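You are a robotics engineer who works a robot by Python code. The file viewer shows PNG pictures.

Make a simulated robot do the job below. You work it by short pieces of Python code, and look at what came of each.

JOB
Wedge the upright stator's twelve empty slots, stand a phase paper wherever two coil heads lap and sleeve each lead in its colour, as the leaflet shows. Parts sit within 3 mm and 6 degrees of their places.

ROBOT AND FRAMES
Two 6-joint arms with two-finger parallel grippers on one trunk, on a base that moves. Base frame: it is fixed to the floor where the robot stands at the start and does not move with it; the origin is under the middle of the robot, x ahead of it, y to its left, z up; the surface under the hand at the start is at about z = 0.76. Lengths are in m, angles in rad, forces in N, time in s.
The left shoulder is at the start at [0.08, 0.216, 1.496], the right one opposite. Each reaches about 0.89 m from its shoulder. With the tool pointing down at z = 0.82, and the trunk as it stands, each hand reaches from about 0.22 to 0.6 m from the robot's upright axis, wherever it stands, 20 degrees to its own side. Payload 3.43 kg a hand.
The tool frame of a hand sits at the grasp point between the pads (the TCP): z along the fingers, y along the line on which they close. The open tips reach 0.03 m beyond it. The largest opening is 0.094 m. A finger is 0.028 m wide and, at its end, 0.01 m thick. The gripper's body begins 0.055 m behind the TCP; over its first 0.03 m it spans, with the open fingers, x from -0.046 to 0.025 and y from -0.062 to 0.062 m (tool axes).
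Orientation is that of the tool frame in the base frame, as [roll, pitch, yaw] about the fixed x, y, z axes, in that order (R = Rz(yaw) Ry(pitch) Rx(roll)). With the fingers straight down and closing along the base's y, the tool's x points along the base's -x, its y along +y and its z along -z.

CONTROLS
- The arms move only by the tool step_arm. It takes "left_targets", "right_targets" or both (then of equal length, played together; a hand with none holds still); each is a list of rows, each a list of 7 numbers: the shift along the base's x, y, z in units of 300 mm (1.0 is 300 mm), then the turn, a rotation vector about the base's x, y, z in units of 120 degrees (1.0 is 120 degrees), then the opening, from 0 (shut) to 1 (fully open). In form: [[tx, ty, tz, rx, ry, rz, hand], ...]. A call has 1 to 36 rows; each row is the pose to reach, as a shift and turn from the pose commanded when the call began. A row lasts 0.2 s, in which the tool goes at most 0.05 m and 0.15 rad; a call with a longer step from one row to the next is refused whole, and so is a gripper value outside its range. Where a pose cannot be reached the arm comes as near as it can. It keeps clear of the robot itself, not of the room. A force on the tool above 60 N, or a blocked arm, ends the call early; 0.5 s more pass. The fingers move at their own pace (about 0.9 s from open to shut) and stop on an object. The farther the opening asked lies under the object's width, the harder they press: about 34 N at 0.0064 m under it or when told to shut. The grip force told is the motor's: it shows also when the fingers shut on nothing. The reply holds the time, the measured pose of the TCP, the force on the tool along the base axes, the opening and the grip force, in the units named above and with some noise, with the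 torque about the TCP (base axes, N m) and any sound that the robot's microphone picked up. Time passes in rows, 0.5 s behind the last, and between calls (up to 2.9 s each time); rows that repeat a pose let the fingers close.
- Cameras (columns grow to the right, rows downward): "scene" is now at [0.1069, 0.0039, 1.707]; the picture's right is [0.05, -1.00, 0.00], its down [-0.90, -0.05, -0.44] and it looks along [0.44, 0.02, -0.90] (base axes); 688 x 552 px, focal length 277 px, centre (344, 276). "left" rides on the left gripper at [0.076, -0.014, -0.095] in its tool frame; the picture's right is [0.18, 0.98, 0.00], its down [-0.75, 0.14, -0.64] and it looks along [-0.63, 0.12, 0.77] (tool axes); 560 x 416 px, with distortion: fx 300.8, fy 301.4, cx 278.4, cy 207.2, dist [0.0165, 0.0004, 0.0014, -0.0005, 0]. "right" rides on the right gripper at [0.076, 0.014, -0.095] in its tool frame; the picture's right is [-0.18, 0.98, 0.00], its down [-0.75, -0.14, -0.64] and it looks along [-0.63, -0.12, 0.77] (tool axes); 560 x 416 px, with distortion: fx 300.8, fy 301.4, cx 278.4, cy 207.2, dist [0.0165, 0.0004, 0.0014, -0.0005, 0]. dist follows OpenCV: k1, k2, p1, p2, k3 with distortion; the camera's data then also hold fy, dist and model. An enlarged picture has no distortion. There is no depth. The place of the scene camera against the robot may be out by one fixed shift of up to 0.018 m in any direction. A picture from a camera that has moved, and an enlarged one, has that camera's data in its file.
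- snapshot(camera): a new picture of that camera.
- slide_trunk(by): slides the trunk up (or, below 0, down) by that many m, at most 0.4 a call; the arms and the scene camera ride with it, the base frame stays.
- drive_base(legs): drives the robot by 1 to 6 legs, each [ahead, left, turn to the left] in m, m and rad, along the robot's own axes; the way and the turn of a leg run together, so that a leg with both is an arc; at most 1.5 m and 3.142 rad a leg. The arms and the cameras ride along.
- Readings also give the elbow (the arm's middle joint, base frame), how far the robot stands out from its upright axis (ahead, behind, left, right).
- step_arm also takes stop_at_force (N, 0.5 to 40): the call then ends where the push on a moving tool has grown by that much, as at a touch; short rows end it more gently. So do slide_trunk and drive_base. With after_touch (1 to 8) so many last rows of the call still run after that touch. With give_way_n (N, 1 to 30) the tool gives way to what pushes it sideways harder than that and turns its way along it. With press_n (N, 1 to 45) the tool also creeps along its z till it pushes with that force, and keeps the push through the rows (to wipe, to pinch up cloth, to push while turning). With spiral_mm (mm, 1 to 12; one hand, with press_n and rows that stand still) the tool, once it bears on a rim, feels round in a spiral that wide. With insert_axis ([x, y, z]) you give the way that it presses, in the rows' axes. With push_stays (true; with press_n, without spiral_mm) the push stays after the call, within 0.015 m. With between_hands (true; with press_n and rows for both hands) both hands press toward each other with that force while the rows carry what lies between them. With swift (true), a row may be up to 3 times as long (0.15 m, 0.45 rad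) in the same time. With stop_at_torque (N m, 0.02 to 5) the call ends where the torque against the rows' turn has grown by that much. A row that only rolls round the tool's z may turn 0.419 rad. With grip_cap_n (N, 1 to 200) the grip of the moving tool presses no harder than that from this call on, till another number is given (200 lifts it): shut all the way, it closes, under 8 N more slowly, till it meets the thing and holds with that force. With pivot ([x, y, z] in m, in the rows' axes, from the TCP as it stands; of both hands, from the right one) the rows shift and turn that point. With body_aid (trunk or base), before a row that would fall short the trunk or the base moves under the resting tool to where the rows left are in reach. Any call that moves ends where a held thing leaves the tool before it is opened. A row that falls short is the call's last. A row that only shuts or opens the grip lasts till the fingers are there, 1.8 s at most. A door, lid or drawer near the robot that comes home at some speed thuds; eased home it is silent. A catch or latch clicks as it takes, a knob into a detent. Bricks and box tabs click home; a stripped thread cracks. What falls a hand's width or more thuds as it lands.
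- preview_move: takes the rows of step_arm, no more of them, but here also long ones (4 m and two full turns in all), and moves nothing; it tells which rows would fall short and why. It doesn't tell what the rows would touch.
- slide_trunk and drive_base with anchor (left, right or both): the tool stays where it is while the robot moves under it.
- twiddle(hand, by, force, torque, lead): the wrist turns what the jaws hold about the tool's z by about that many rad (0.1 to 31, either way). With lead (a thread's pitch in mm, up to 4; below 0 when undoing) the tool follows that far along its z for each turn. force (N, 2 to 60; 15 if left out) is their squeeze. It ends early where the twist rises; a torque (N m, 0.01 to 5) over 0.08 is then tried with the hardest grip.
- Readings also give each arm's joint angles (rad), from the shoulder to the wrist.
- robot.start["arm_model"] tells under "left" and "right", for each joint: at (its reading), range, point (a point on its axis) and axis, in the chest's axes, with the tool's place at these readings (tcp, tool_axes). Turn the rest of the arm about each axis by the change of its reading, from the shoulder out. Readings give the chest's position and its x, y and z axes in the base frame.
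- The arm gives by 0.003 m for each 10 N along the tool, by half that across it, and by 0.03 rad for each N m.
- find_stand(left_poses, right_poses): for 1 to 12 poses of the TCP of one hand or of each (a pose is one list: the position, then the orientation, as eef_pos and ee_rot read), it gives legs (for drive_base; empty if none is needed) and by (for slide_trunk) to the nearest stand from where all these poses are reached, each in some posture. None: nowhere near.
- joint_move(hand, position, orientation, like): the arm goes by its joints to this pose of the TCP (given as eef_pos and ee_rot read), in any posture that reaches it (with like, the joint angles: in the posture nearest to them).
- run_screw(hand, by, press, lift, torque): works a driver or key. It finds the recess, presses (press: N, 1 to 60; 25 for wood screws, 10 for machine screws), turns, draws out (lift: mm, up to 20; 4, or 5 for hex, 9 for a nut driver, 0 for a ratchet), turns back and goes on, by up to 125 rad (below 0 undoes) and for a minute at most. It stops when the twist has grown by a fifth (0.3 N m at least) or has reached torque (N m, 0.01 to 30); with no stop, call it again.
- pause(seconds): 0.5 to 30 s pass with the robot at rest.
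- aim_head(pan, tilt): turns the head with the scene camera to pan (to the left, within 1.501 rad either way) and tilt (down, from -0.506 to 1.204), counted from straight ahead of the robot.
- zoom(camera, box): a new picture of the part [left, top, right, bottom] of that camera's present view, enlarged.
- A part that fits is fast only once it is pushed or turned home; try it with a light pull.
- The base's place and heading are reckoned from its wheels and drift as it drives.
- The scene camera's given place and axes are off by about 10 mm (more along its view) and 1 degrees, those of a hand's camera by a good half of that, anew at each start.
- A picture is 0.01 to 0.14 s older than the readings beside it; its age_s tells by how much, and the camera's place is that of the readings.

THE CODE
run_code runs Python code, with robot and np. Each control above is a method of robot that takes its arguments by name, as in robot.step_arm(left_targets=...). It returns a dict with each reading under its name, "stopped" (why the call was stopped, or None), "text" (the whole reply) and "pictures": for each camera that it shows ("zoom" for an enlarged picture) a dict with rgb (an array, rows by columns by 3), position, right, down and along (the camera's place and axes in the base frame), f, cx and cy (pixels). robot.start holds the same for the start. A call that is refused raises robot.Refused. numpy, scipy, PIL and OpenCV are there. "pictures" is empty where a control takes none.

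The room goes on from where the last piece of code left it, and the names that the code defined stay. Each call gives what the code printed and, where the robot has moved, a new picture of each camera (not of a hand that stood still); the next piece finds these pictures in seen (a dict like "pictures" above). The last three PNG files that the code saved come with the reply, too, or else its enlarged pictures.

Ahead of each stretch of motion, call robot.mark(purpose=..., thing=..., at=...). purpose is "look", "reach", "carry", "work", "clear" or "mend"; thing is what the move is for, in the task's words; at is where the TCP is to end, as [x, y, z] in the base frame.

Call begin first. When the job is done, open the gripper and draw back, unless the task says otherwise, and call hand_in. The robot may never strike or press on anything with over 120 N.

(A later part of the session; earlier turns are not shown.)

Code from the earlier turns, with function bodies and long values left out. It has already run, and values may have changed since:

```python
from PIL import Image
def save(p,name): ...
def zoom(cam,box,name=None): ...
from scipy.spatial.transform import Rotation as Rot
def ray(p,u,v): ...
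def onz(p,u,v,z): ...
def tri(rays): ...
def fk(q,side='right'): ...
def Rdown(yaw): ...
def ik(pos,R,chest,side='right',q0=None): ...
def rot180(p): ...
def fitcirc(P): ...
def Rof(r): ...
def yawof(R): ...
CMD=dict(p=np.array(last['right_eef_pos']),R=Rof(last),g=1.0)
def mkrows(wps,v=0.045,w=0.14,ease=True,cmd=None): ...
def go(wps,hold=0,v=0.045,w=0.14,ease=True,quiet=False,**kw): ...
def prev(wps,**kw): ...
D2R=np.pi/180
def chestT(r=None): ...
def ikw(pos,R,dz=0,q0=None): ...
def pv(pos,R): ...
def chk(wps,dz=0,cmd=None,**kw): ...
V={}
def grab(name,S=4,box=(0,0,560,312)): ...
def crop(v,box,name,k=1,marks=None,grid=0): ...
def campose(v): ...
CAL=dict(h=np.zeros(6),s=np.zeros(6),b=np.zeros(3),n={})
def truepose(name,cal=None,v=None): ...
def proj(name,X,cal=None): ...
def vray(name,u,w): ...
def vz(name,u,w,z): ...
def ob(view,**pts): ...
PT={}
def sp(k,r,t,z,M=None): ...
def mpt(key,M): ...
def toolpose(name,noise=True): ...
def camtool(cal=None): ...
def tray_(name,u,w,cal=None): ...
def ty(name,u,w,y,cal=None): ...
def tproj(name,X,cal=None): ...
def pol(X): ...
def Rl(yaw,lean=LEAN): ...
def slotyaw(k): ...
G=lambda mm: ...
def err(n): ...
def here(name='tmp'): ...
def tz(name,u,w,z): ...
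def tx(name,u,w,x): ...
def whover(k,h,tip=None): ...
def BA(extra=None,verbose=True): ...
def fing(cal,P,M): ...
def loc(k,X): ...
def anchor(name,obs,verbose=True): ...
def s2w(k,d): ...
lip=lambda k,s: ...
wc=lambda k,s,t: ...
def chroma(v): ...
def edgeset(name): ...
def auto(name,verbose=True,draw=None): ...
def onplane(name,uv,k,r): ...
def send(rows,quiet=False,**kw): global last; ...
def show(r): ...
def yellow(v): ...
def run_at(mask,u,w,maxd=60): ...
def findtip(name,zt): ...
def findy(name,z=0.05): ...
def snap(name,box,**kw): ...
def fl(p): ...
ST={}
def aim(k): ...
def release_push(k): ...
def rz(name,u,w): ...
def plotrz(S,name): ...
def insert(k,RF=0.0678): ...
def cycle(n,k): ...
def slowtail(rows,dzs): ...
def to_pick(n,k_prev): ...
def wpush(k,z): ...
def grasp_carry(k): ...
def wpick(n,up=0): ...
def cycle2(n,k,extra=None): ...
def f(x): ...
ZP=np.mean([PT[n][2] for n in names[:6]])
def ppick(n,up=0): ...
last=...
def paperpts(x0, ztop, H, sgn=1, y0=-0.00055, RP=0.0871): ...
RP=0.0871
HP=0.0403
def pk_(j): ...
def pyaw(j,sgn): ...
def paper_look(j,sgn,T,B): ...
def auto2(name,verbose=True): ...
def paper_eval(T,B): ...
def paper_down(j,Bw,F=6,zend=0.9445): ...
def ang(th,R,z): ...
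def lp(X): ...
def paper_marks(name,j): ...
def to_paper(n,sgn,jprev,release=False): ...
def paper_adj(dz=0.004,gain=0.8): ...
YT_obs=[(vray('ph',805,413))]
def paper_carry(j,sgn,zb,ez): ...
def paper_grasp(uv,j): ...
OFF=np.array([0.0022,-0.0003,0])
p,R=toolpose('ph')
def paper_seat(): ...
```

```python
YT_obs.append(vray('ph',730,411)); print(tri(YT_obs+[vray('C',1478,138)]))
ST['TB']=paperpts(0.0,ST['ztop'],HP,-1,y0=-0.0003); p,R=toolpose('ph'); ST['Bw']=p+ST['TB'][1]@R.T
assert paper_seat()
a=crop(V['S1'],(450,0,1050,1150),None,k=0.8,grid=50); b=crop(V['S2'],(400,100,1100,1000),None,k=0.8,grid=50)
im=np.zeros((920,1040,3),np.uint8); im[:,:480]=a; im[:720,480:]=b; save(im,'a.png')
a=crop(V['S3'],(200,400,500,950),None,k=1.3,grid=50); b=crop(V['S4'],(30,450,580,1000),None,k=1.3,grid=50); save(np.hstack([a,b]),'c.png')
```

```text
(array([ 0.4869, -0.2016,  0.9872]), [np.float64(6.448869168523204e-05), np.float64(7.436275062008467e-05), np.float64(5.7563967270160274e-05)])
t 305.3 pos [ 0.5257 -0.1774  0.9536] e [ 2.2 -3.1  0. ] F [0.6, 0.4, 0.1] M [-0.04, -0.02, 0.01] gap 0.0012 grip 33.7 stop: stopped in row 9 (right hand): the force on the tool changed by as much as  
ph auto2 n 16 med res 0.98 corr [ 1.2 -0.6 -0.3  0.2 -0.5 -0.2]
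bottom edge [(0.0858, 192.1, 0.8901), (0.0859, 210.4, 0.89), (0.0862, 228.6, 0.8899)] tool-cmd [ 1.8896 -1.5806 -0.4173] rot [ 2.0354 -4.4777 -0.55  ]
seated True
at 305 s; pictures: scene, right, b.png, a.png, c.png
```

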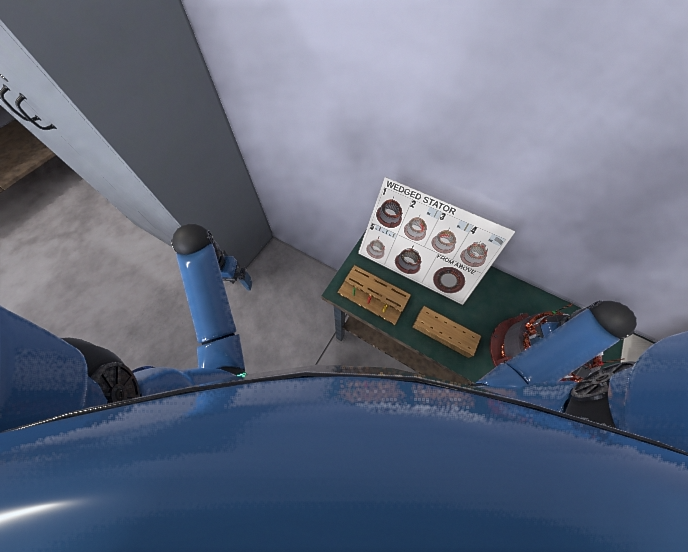

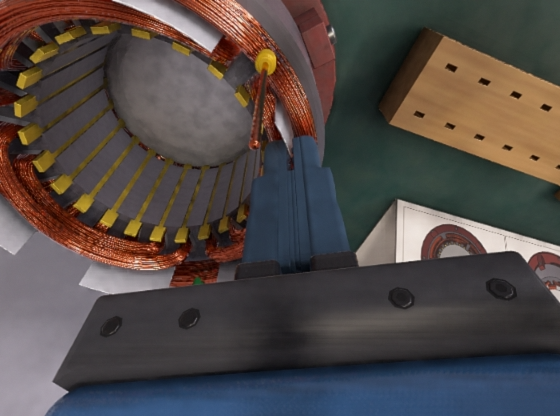

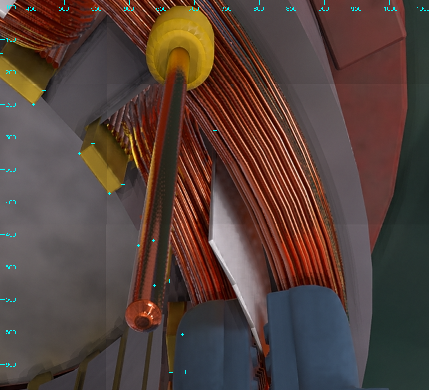

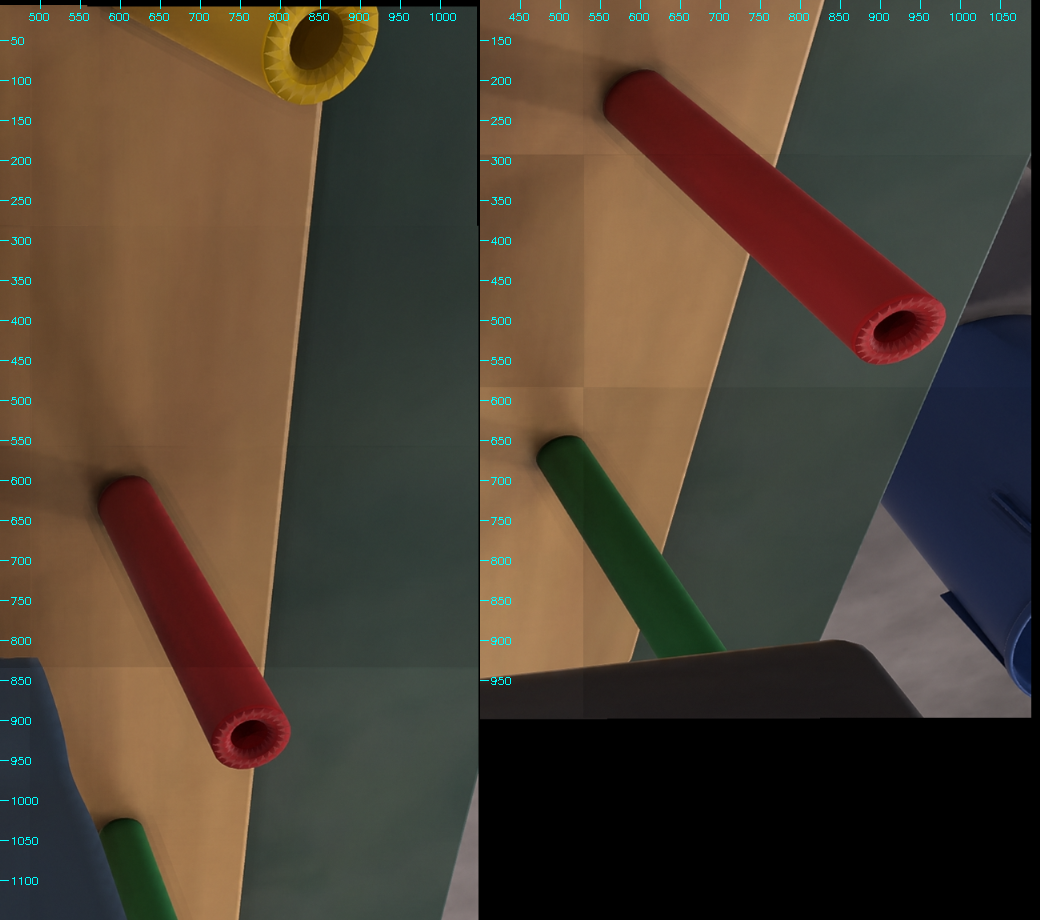

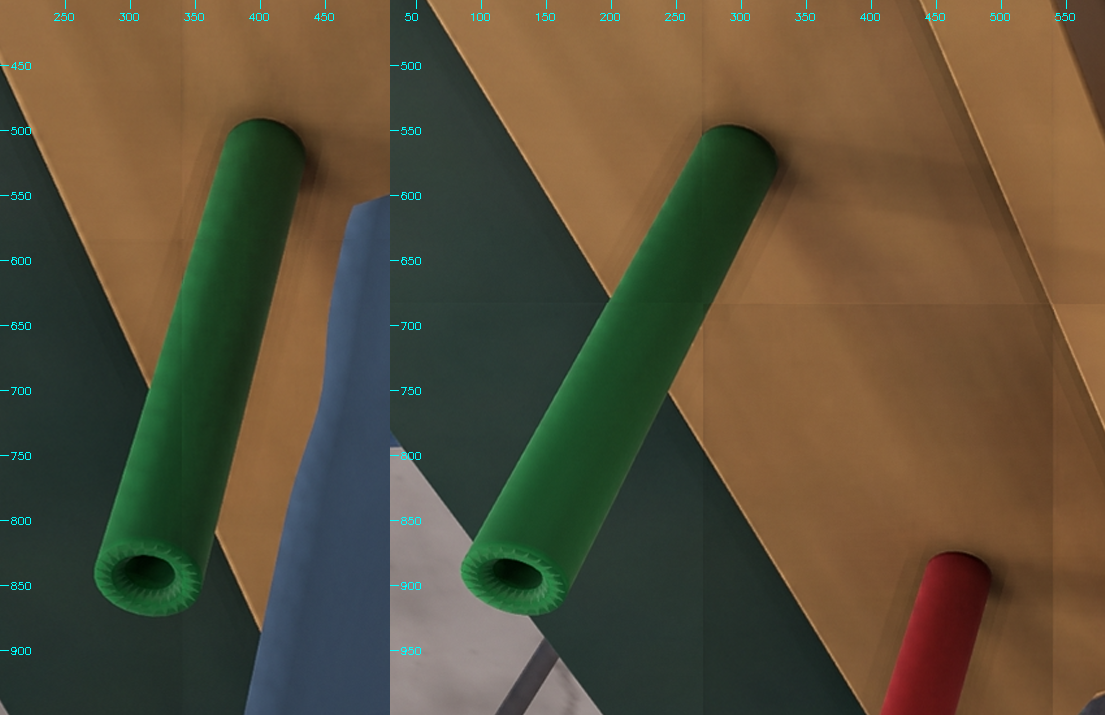

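```python
for n in ('S1','S2','S3','S4'): CAL['n'].pop(n,None)
SL={}
for c,rs in dict(red=[('S1',765,921),('S2',926,512)],green=[('S3',313.5,844),('S4',127,893)],yellow=[('P1',1018,632),('S1',850,57)]).items():
    X,e=tri([vray(*r) for r in rs]); SL[c]=X; print(c,X,np.round(e,4),[vz(*r,0.819) for r in rs])
print('bases',tri([vray('S1',605,624),vray('S2',594,221),vray('S4',466,893)]),tri([vray('S3',402,518),vray('S4',295,571),vray('S2',503,671)]))
a=vz('S3',273,842,0.819);b=vz('S3',354,848,0.819);print('OD',np.linalg.norm(a-b), 'ID',np.linalg.norm(vz('S3',291,841,0.819)-vz('S3',335,844,0.819)))
print('collar top',pol(tri([vray('C',1302,46),vray('ph',770,160)])[0]))
RS=Rl(0,8*D2R)
for nm,p in dict(pickg=(0.468,0.353,0.82),picky=(0.465,0.233,0.82),yel=(0.48,-0.2015,1.055),red=(0.558,-0.345,1.055),redlow=(0.558,-0.345,0.97),green=(0.645,-0.206,0.97),mid=(0.5,-0.05,1.03)).items(): print(nm,ikw(p,RS,dz=0.035))
print(last['trunk travel left (down, up)'])
```

```text
red [0.4654 0.2942 0.8183] [0.0001 0.0001] [array([0.4656, 0.2935, 0.819 ]), array([0.4659, 0.2938, 0.819 ])]
green [0.4664 0.3504 0.8165] [0.0007 0.0007] [array([0.4681, 0.3537, 0.819 ]), array([0.4682, 0.3517, 0.819 ])]
yellow [0.4643 0.2342 0.8175] [0.0007 0.0007] [array([0.4654, 0.2328, 0.819 ]), array([0.4641, 0.234 , 0.819 ])]
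bases (array([0.4666, 0.2926, 0.7653]), [np.float64(0.0004803222433881812), np.float64(0.00025283408525155425), np.float64(0.0003096418839712853)]) (array([0.4683, 0.3534, 0.7652]), [np.float64(0.0009160958841251745), np.float64(0.0009392910863465433), np.float64(6.122955468122122e-05)])
OD 0.007487755023973036 ID 0.004063504895773589
collar top (np.float64(0.0959), np.float64(234.0), np.float64(0.8866))
pickg (array([-0.5234,  0.2785,  0.    ,  0.9307, -0.1289, -1.1356,  1.0417]), np.float64(5.820503070969574e-14))
picky (array([-0.3267, -0.0254,  0.    ,  1.3207, -0.1069, -1.1991,  0.829 ]), np.float64(5.120572613384576e-13))
yel (array([ 1.1689, -0.055 ,  0.    ,  2.1053,  0.0964, -1.9415, -0.661 ]), np.float64(1.294683404421245e-08))
red (array([ 1.2951,  0.3568,  0.    ,  1.5714,  0.1062, -1.8317, -0.7946]), np.float64(4.337966328175327e-09))
redlow (array([ 1.2951,  0.3287,  0.    ,  1.3451,  0.1026, -1.5787, -0.8213]), np.float64(2.2252767426230472e-08))
green (array([ 0.9415,  0.2835,  0.    ,  1.4108,  0.0634, -1.5696, -0.4695]), np.float64(3.763474635025066e-08))
mid (array([ 0.6651, -0.2149,  0.    ,  2.1764,  0.0281, -1.8243, -0.1881]), np.float64(3.4659986623246824e-09))
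[-0.804, 0.036]
at 305 s; pictures: none, as the robot has not moved
```

```python
ZS=0.8195; LS=0.055
SL=dict(red=np.array([0.4662,0.2933,ZS]),green=np.array([0.4680,0.3530,ZS]),yellow=np.array([0.4647,0.2333,ZS]))
AX=RS.T@np.array([0,0,-1.]); STOP=np.array([-0.0023,0,0.0005]); print(AX,STOP+AX*LS)
robot.mark(purpose='clear',thing='phase paper',at=fl(CMD['p']+[0,0,0.034]))
send([[0,0,0,0,0,0,G(10)]])
r=robot.slide_trunk(by=0.034); last=r; CMD['p']=CMD['p']+[0,0,0.034]; show(r); print(r['chest position'])
OFFS=np.array([0.0022,0.0,-0.001])
def to_sleeve(c,pre):
    t=SL[c]-RS@STOP-OFFS; g=G(22)
    wp=pre+[(t+[0.012,-0.06,0.085],RS,g),(t+[0,0,0.048],RS,g)]
    assert chk(wp)<0.001
    rows=slowtail(mkrows(wp),[0.018,0.015,0.009,0.004,0.002]); r=robot.preview_move(right_targets=[fl(x) for x in rows]); assert 'short' not in r['text'],r['text']
    robot.mark(purpose='reach',thing=c+' sleeve',at=fl(t)); r=send(rows); assert not r['stopped']
    v=grab('sp',S=6,box=(244,100,337,240)); CAL['n'].pop('sp',None); p,R=toolpose('sp'); ST.update(zs=[p[2],r['right_eef_pos'][2]],c=c)
    crop(v,(50,0,510,840),'a.png',k=1.1,grid=20,marks=tproj('sp',np.array([STOP,STOP+AX*LS])))
to_sleeve('red',[(np.array([0.54,-0.09,0.985]),Rl(22*D2R,2*D2R),G(18))])
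```

```text
[0.1392 0.     0.9903] [0.0054 0.     0.055 ]
t 306.0 pos [ 0.5256 -0.1772  0.9533] e [ 2.1 -2.9 -0.3] F [0.0, -0.2, -0.3] M [0.02, -0.03, -0.03] gap 0.0103 grip 0.0 stop:  
t 307.1 pos [ 0.5255 -0.1746  0.9879] e [ 2.  -0.3  0.3] F [0.6, 0.5, -0.8] M [-0.02, -0.01, 0.0] gap 0.0103 grip 0.1 stop:  
[0.0415, 0.1584, 1.5067]
rows 13 err 0.0000 j6 min -1.831 j4 min 1.40 j7 -0.92..0.94
t 311.2 pos [0.464  0.2942 0.8226] e [2.3 0.9 1.9] F [0.9, 0.2, 0.5] M [0.02, 0.0, 0.0] gap 0.0222 grip 0.1 stop:
at 311 s; pictures: scene, right, left, a.png
```

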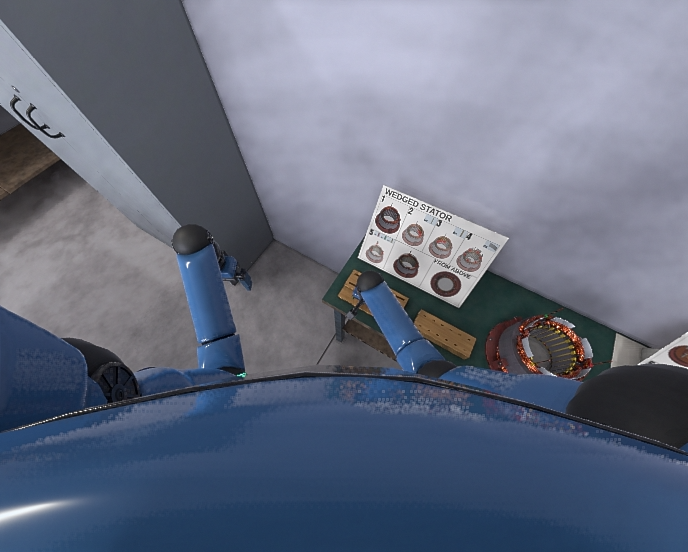

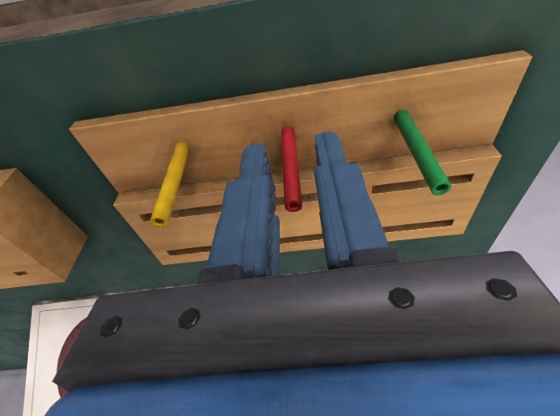

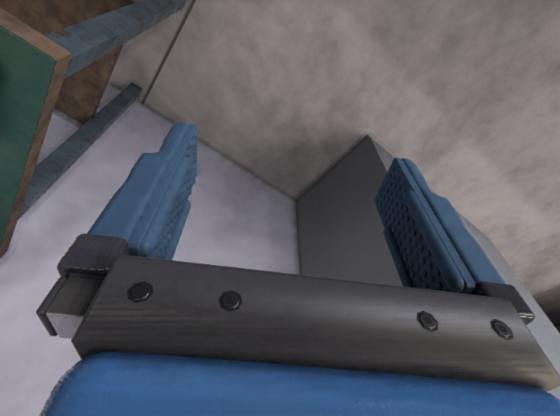

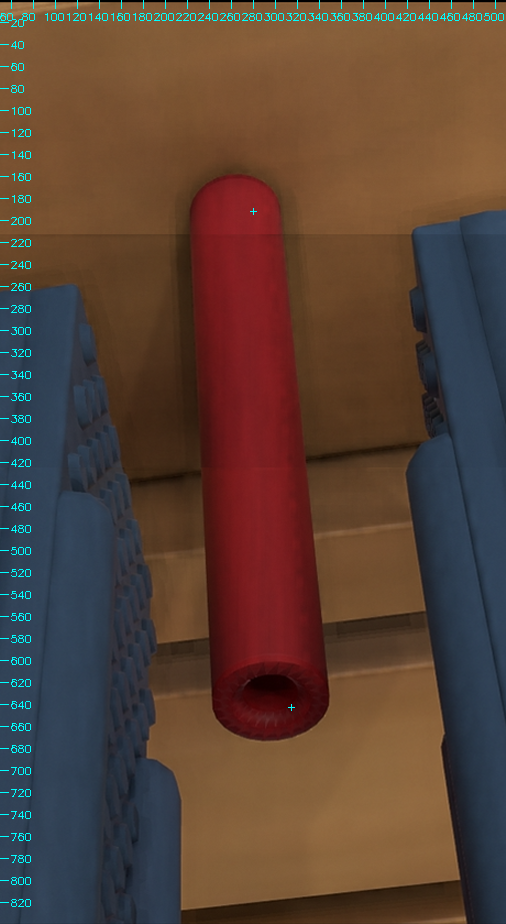

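```python
LEAD=dict(red=ang(0,0.0943,0.987),green=ang(120,0.0943,0.987),yellow=ang(240,0.0943,0.987))
print(LEAD,PT['rtip'],PT['gtip'],PT['ytip'])
def tplane(name,uv,h):   # point on the ray, h below the TCP along the world's vertical
    o,d=tray_(name,*uv); return o+d*(h-o@AX)/(d@AX)
def sleeve_grasp(uv):
    c=ST['c']; top=tplane('sp',uv,np.mean(ST['zs'])-ZS); print('top in tool',top); assert abs(top[1])<0.005 and abs(top[0]-STOP[0])<0.005
    row=list(RS@[0,top[1]-0.0002,0]/0.3)+[0,0,0]
    r=send([row+[G(14)],row+[G(14)],row+[0],row+[0]] if abs(top[1])>0.001 else [row+[0],row+[0]]); ST['zs'].append(r['right_eef_pos'][2]); assert 0.005<r['right_finger_gap']<0.009
    top=tplane('sp',uv,np.mean(ST['zs'])-ZS); top[1]=0.0001; ST['top']=top; ST['bot']=top+AX*LS; ez=np.mean(ST['zs'])-CMD['p'][2]
    h=LEAD[c]+[0,0,0.007]-RS@ST['bot']-np.r_[OFF[:2],ez]; p=CMD['p']; zc_=h[2]+0.012
    wp=[(p+[0,0,0.045],RS,0),(p+[0.006,-0.012,0.09],RS,0),(np.array([0.535,0.03,1.0]),RS,0),(np.array([0.56 if c!='yellow' else 0.52,-0.125,zc_-0.006]),RS,0),(np.r_[h[:2],zc_],RS,0)]
    assert chk(wp,v=0.04)<0.001
    rows=slowtail(mkrows(wp,v=0.04),[0.004,0.003,0.0025,0.0015,0.001]); r=robot.preview_move(right_targets=[fl(x) for x in rows]); assert 'short' not in r['text'],r['text']
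    robot.mark(purpose='carry',thing=c+' sleeve',at=fl(h-[0,0,0.073])); r=send(rows); assert not r['stopped']
    sleeve_look()
def sleeve_look(box=(200,20,470,240)):
    c=ST['c']; v=grab('sh',S=5,box=box); CAL['n'].pop('sh',None); q=auto2('sh'); p,R=toolpose('sh'); b=p+R@ST['bot']; ST['d']=LEAD[c]-b
    print('lead tip - sleeve bottom',ST['d']*1000,'tool-cmd',(p-CMD['p'])*1000,'rot',Rot.from_matrix(R@CMD['R'].T).as_rotvec()*1000)
    g=tproj('sh',ST['bot'])[0]; ring=[ST['bot']+RS.T@[0.0038*np.cos(a),0.0038*np.sin(a),0] for a in np.arange(0,6.28,0.785)]
    mk=list(tproj('sh',np.array(ring+[ST['top']])))+list(proj('sh',np.array([LEAD[c]-[0,0,z] for z in (0,0.02,0.04,0.06,0.067)])))+[proj('sh',wc(kk,s,t))[0] for kk in range(24) for s in (-1,1) for t in (-1,1)]
    crop(v,(g[0]-200,g[1]-330,g[0]+300,g[1]+430),'a.png',k=1.3,marks=mk,grid=50)
OFF=np.array([0.002,-0.0008,0])
sleeve_grasp((295.5,636))
```

```text
{'red': array([ 0.5647, -0.3449,  0.987 ]), 'green': array([ 0.6499, -0.2056,  0.987 ]), 'yellow': array([ 0.4867, -0.2014,  0.987 ])} [ 0.5653 -0.3453  0.9852] [ 0.6511 -0.2059  0.9858] [ 0.4869 -0.2015  0.9869]
top in tool [-0.0037 -0.0015  0.0032]
t 312.5 pos [0.4637 0.2909 0.8219] e [ 2.  -0.7  1.2] F [-0.6, 2.0, 0.5] M [0.1, 0.03, 0.02] gap 0.0065 grip 34.2 stop:  
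rows 20 err 0.0000 j6 min -1.923 j4 min 1.29 j7 -0.79..0.94
t 317.8 pos [ 0.5606 -0.3449  1.0516] e [ 1.9 -0.7  1.4] F [1.0, 0.5, 0.6] M [0.0, 0.0, 0.0] gap 0.0065 grip 34.1 stop:  
sh auto2 n 42 med res 1.16 corr [-0.7 -0.3  0.2 -0.7  0.7  1.5]
lead tip - sleeve bottom [ 0.8262 -0.5729 -6.357 ] tool-cmd [ 1.1891 -0.4195  0.7671] rot [2.9632 0.2474 5.433 ]
at 318 s; pictures: scene, right, a.png
```

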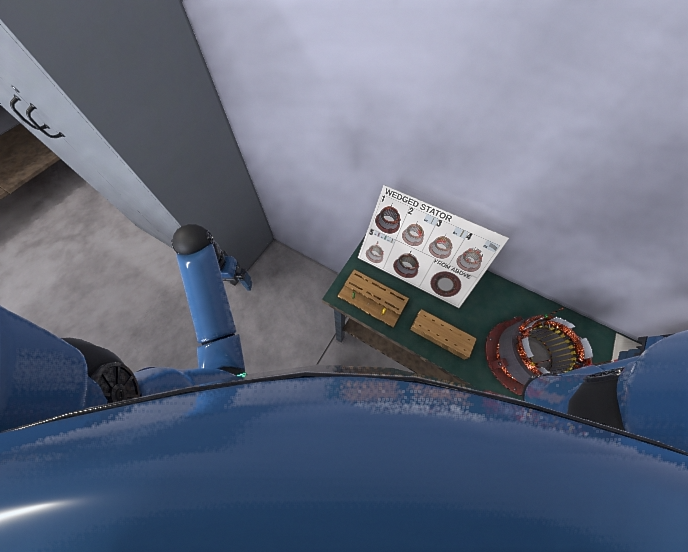

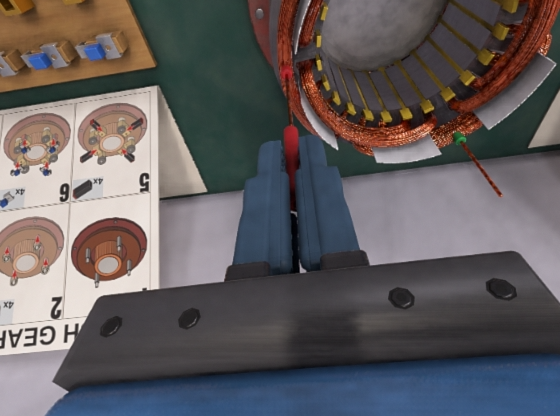

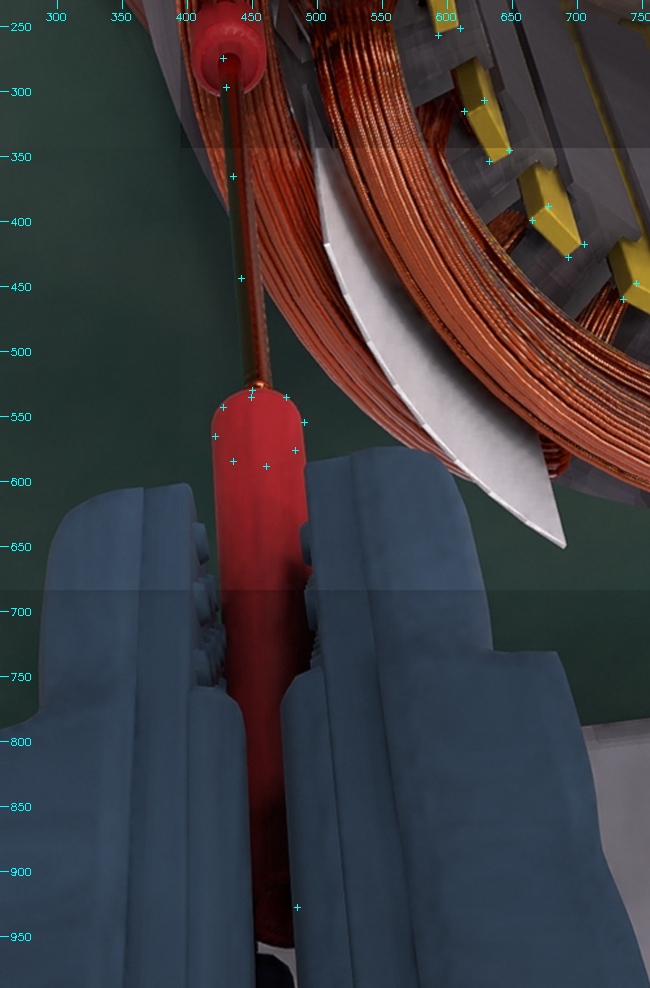

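```python
def sleeve_down(dx,dy,F=7):
    tot=-ST['d'][2]+0.067+0.009; zs=[0.001,0.004,0.007,0.010,0.014]+list(np.linspace(0.014,tot-0.012,12)[1:])+list(tot-np.array([0.008,0.005,0.002,0]))
    r=send([list(np.array([dx,dy,-z])/0.3)+[0,0,0,0] for z in zs],stop_at_force=F)
    sleeve_look(box=(200,60,470,240)); return r
r=sleeve_down(0.0005,0.0002)
```

```text
t 322.1 pos [ 0.5613 -0.3445  0.9781] e [ 2.1 -0.5  0. ] F [2.5, -0.6, 1.1] M [0.06, -0.04, 0.02] gap 0.0065 grip 34.1 stop: stopped in row 19 (right hand): the force on the tool changed by as much as 
sh auto2 n 33 med res 1.55 corr [-0.1 -0.6 -0.4 -1.6  0.2  0.1]
lead tip - sleeve bottom [-0.275  -0.5664 66.3812] tool-cmd [ 1.7559 -0.6184  0.1016] rot [ 2.8405 -0.3496  5.3059]
at 322 s; pictures: scene, right, a.png
```

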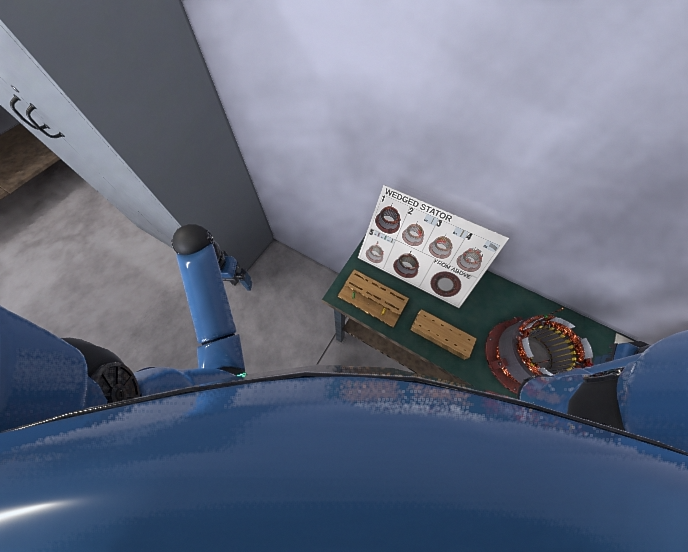

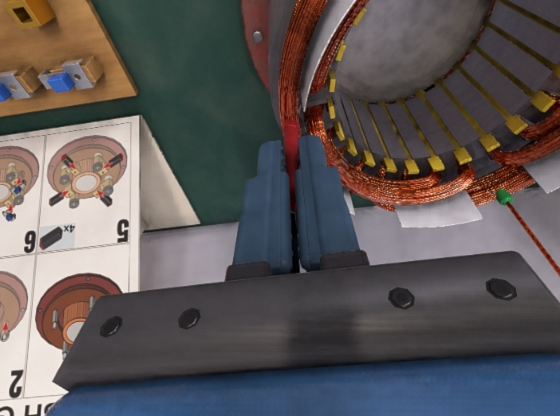

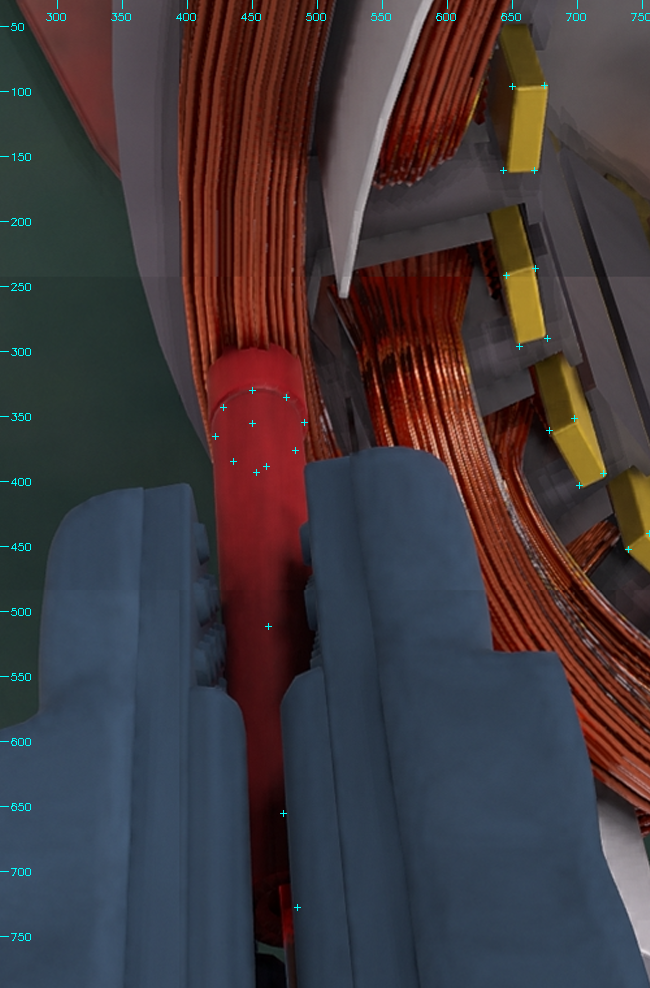

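```python
def sleeve_release():
    robot.mark(purpose='clear',thing=ST['c']+' sleeve',at=fl(CMD['p']+[0,0,0.06]))
    send([[0,0,0,0,0,0,G(20)]])
sleeve_release(); p=CMD['p']
OFFS=np.array([0.002,0.0005,0.0005])
to_sleeve('green',[(p+[0,0,0.05],RS,G(20)),(p+[0,0.015,0.068],RS,G(22)),(np.array([0.56,-0.13,1.02]),RS,G(22))])
```

```text
t 323.1 pos [ 0.5603 -0.3435  0.9785] e [1.1 0.5 0.4] F [-0.5, 0.7, -0.5] M [-0.02, -0.03, -0.03] gap 0.0198 grip 0.2 stop:  
rows 19 err 0.0000 j6 min -1.847 j4 min 1.20 j7 -0.81..1.02
t 328.2 pos [0.4666 0.3527 0.8181] e [ 2.9  0.2 -1.1] F [-0.2, 0.3, -0.1] M [0.0, 0.01, 0.01] gap 0.0218 grip 0.0 stop:
at 328 s; pictures: scene, right, a.png
```

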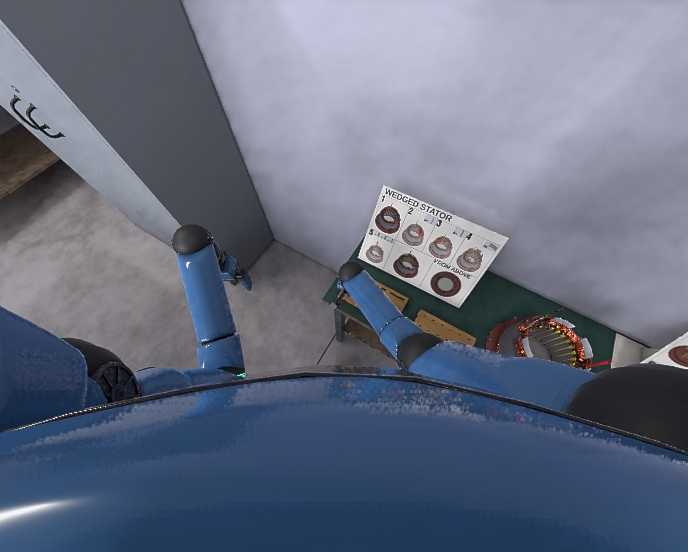

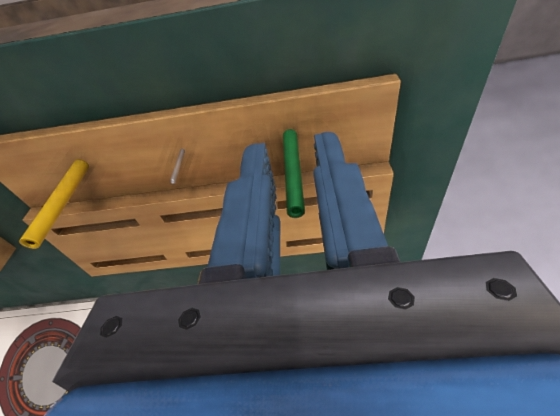

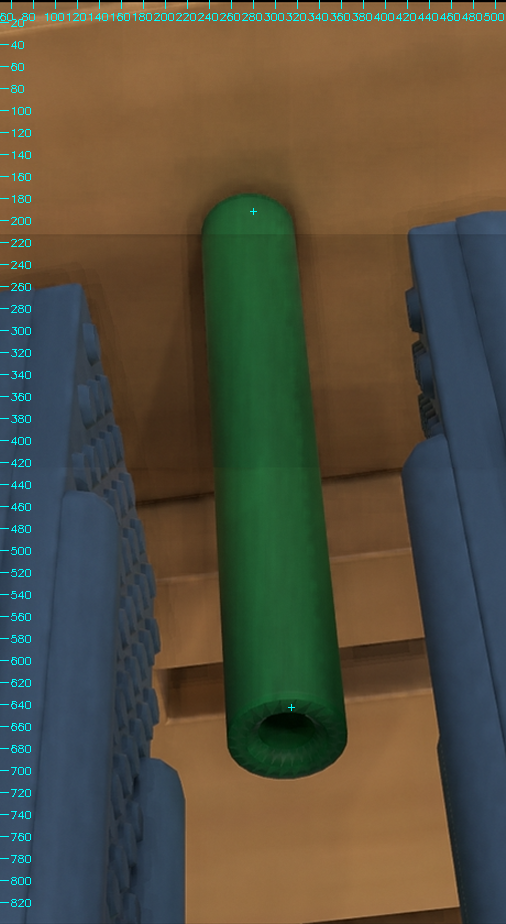

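```python
sleeve_grasp((310.5,671))
```

```text
top in tool [-0.0034 -0.0005 -0.0011]
t 329.2 pos [0.4656 0.3511 0.8188] e [ 1.9 -0.7 -0.4] F [1.1, 0.4, -0.8] M [0.0, 0.0, -0.05] gap 0.0065 grip 33.8 stop:  
rows 19 err 0.0000 j6 min -1.915 j4 min 1.07 j7 -0.45..1.04
t 334.2 pos [ 0.6476 -0.2048  1.0483] e [ 3.2  0.1 -0.4] F [-0.5, -0.1, -0.2] M [0.02, 0.01, 0.01] gap 0.0065 grip 33.4 stop:  
sh auto2 n 11 med res 1.03 corr [-0.1 -0.6 -0.8 -0.1  0.   0.3]
lead tip - sleeve bottom [-0.1904 -1.3737 -6.8269] tool-cmd [ 2.2303  0.4668 -1.119 ] rot [1.7346 0.7305 3.8438]
at 334 s; pictures: scene, right, a.png
```

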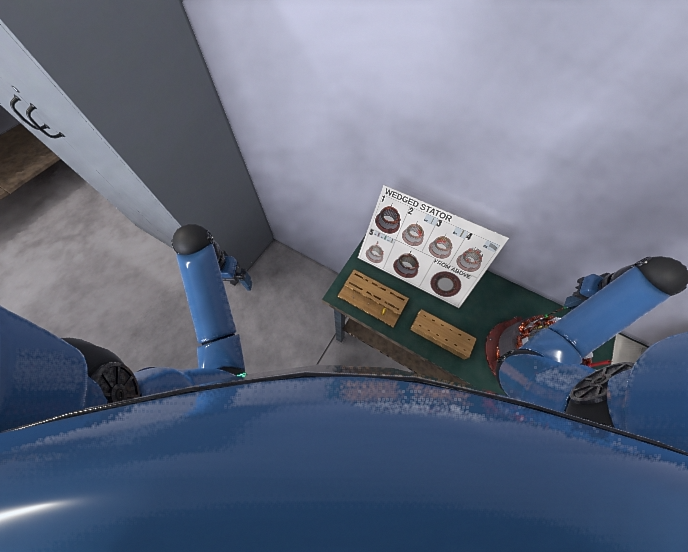

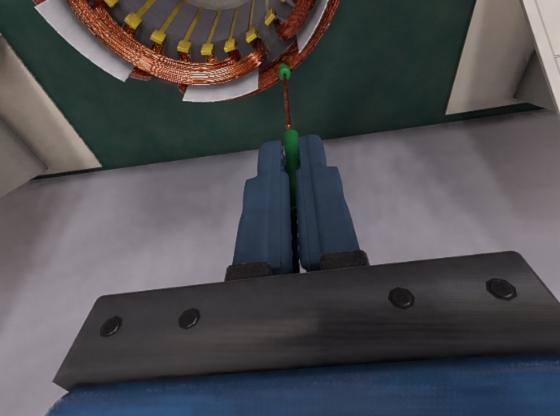

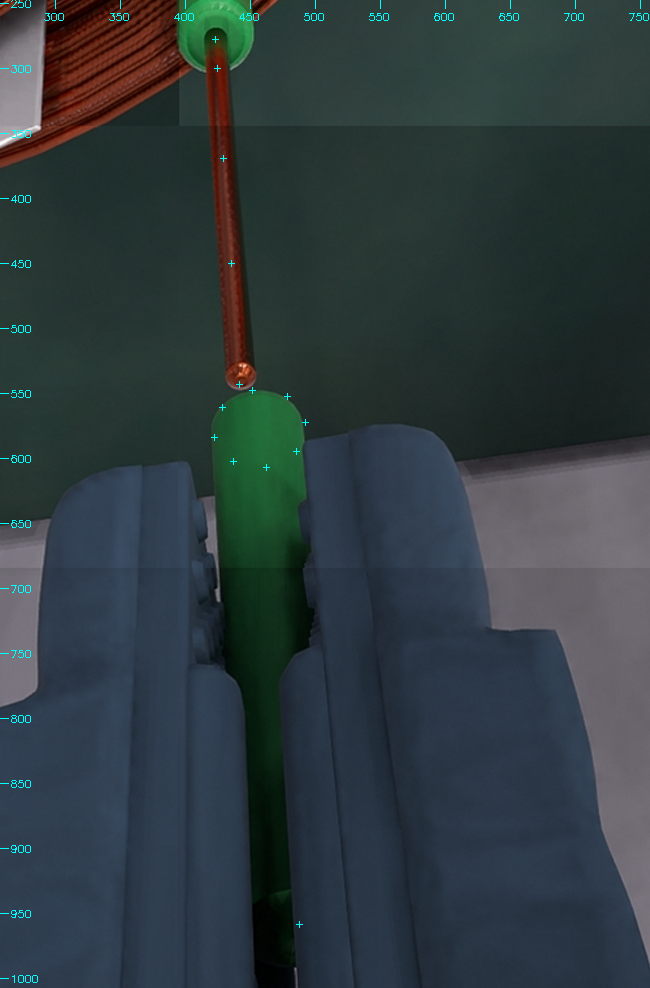

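```python
def sleeve_down(dx,dy,F=7,box=(130,20,400,240)):
    tot=-ST['d'][2]+0.067+0.009; zs=[0.001,0.004,0.007,0.010,0.014]+list(np.linspace(0.014,tot-0.012,12)[1:])+list(tot-np.array([0.008,0.005,0.002,0]))
    r=send([list(np.array([dx,dy,-z])/0.3)+[0,0,0,0] for z in zs],stop_at_force=F)
    sleeve_look(box=box); return r
r=sleeve_down(-0.0004,-0.0011)
```

```text
t 338.6 pos [ 0.6465 -0.2065  0.9749] e [ 2.5 -0.5  0. ] F [2.9, 0.6, 1.6] M [0.03, 0.0, 0.0] gap 0.0065 grip 34.4 stop: stopped in row 19 (right hand): the force on the tool changed by as much as 
sh auto2 n 23 med res 1.86 corr [-0.2  0.4  1.1  0.   0.7 -2.5]
lead tip - sleeve bottom [ 0.334   0.0873 66.2626] tool-cmd [ 2.0841  0.0745 -0.435 ] rot [2.4906 0.3324 1.2449]
at 339 s; pictures: scene, right, a.png
```

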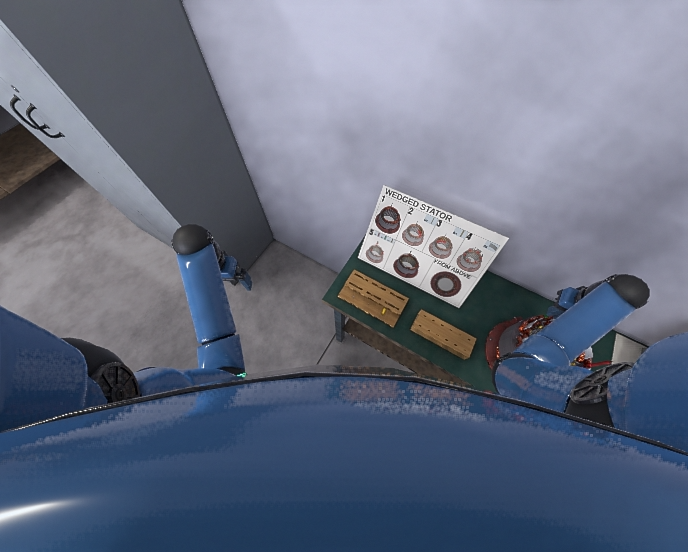

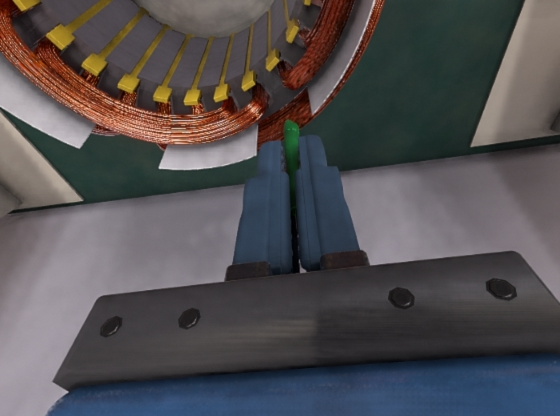

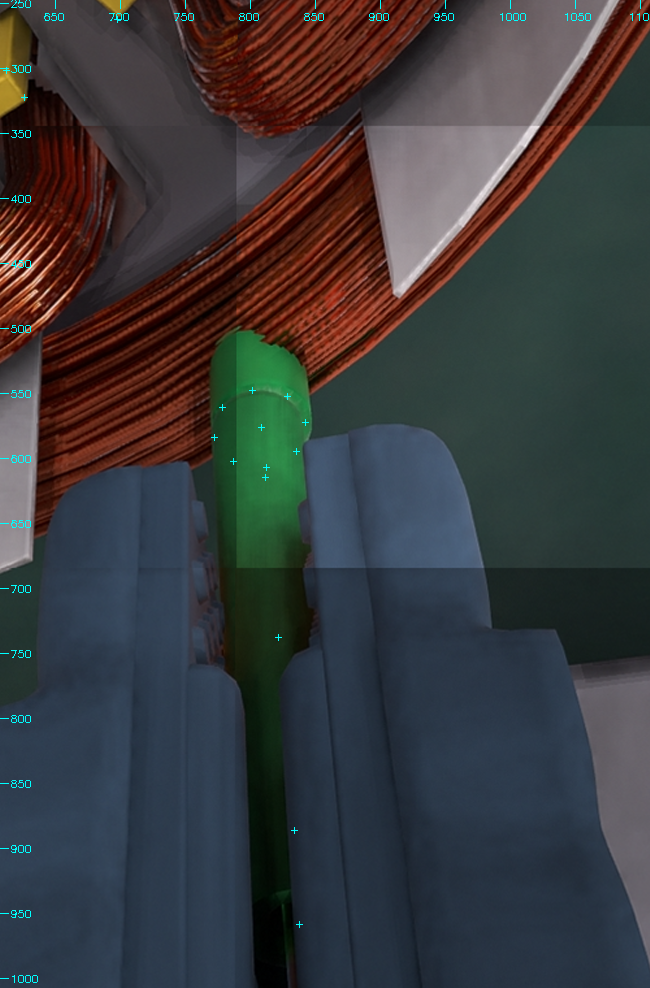

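```python
sleeve_release(); p=CMD['p']
OFFS=np.array([0.002,0.0,-0.0005])
to_sleeve('yellow',[(p+[0,0,0.052],RS,G(20)),(p+[-0.008,0.014,0.07],RS,G(22)),(np.array([0.575,-0.08,1.01]),RS,G(22))])
```

```text
t 339.5 pos [ 0.645  -0.2068  0.9735] e [ 1.  -0.8 -1.4] F [0.3, 0.6, 0.3] M [-0.05, 0.04, -0.01] gap 0.0206 grip 0.0 stop:  
rows 14 err 0.0000 j6 min -1.825 j4 min 1.50 j7 -0.46..0.82
t 343.7 pos [0.4617 0.2318 0.821 ] e [ 1.3 -1.5  0.8] F [0.5, -0.2, 0.2] M [-0.01, 0.02, -0.01] gap 0.0217 grip 0.1 stop:
at 344 s; pictures: scene, right, a.png
```

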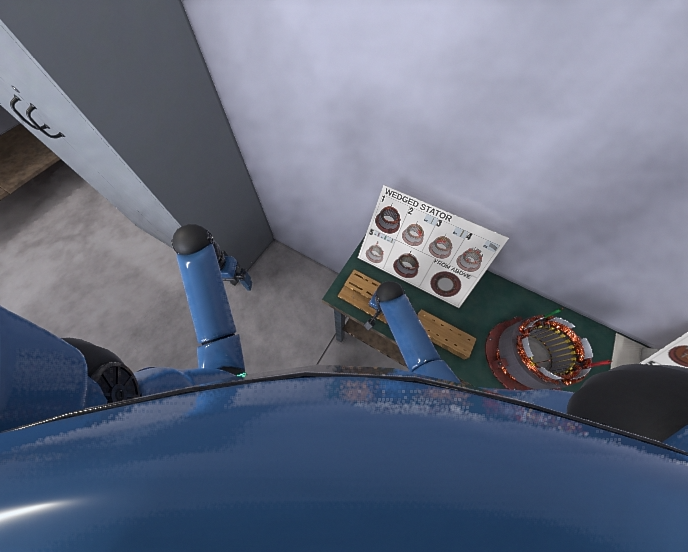

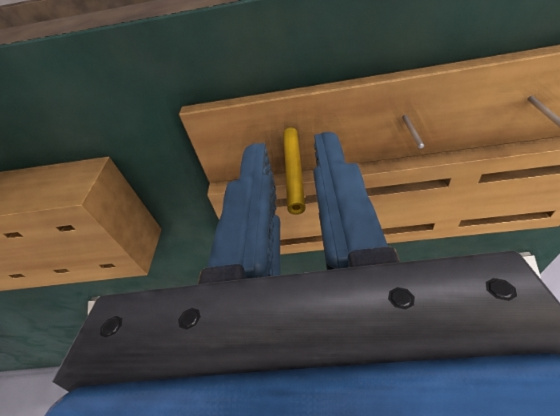

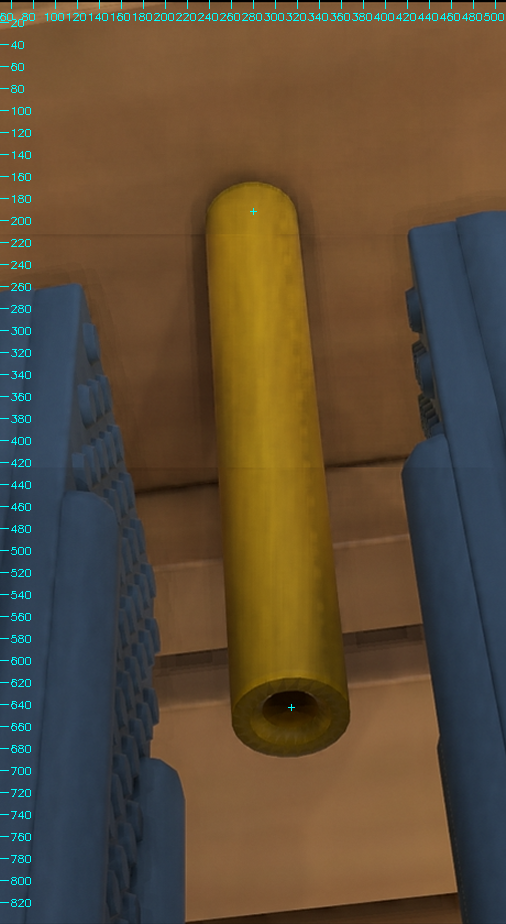

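```python
OFF=np.array([0.002,-0.0003,0])
sleeve_grasp((314,651))
```

```text
top in tool [-0.0041 -0.0003  0.0018]
t 344.9 pos [0.4618 0.2319 0.8207] e [ 1.4 -0.9  0.5] F [-0.5, 0.1, 0.5] M [0.0, 0.02, -0.04] gap 0.0066 grip 33.7 stop:  
rows 16 err 0.0000 j6 min -1.967 j4 min 1.43 j7 -0.66..0.83
t 349.2 pos [ 0.4816 -0.2013  1.0485] e [ 1.2 -0.1 -1.2] F [-0.7, 0.1, 0.7] M [0.02, 0.0, 0.01] gap 0.0066 grip 33.6 stop:  
sh auto2 n 24 med res 0.70 corr [-1.6 -0.4  0.1 -0.2 -0.   2.5]
lead tip - sleeve bottom [-0.1855 -0.4555 -4.4902] tool-cmd [ 2.1972  0.0761 -1.9923] rot [1.2704 0.2034 1.866 ]
at 349 s; pictures: scene, right, a.png
```

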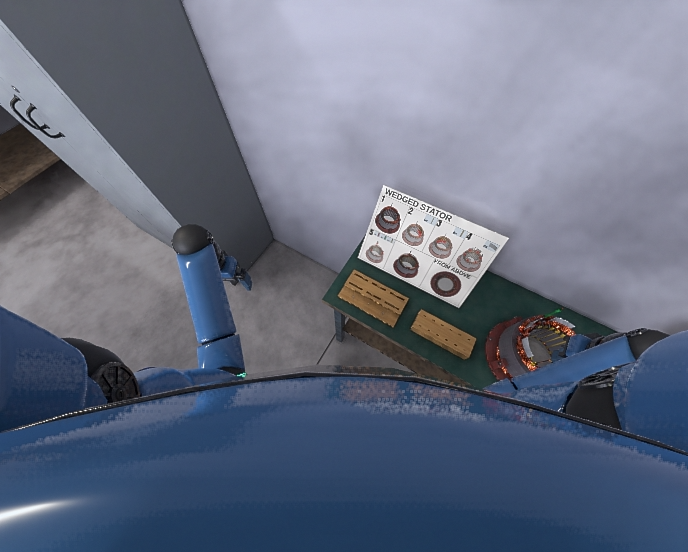

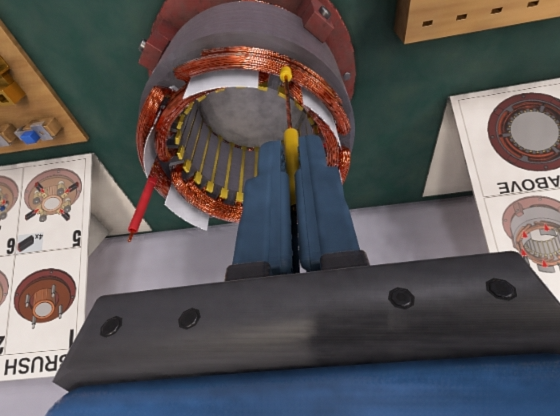

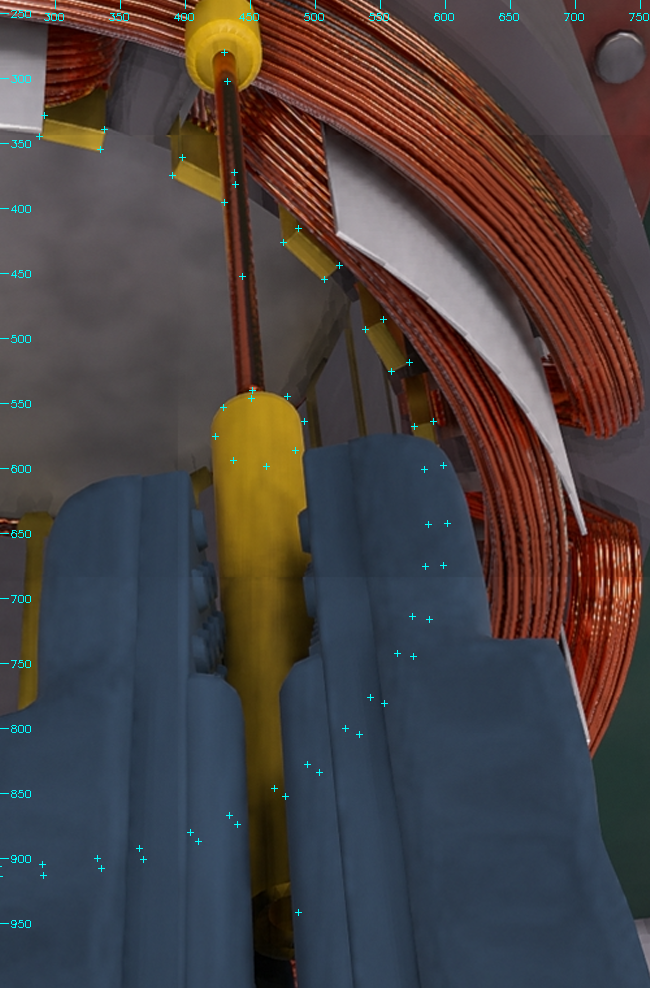

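```python
r=sleeve_down(0.0,-0.0003,box=(110,60,400,280))
```

```text
t 350.9 pos [ 0.4825 -0.2019  1.0409] e [ 2.1 -0.4  0. ] F [0.9, 0.7, 1.7] M [0.04, -0.04, -0.02] gap 0.0066 grip 34.0 stop: stopped in row 6 (right hand): the force on the tool changed by as much as  
sh auto2 n 47 med res 0.60 corr [-0.4 -1.5 -0.3  0.8  0.5  2.6]
lead tip - sleeve bottom [-0.76    0.5421  2.6098] tool-cmd [ 2.3107 -0.8928 -0.3558] rot [ 5.9084 -8.0186  4.1581]
at 351 s; pictures: scene, right, a.png
```

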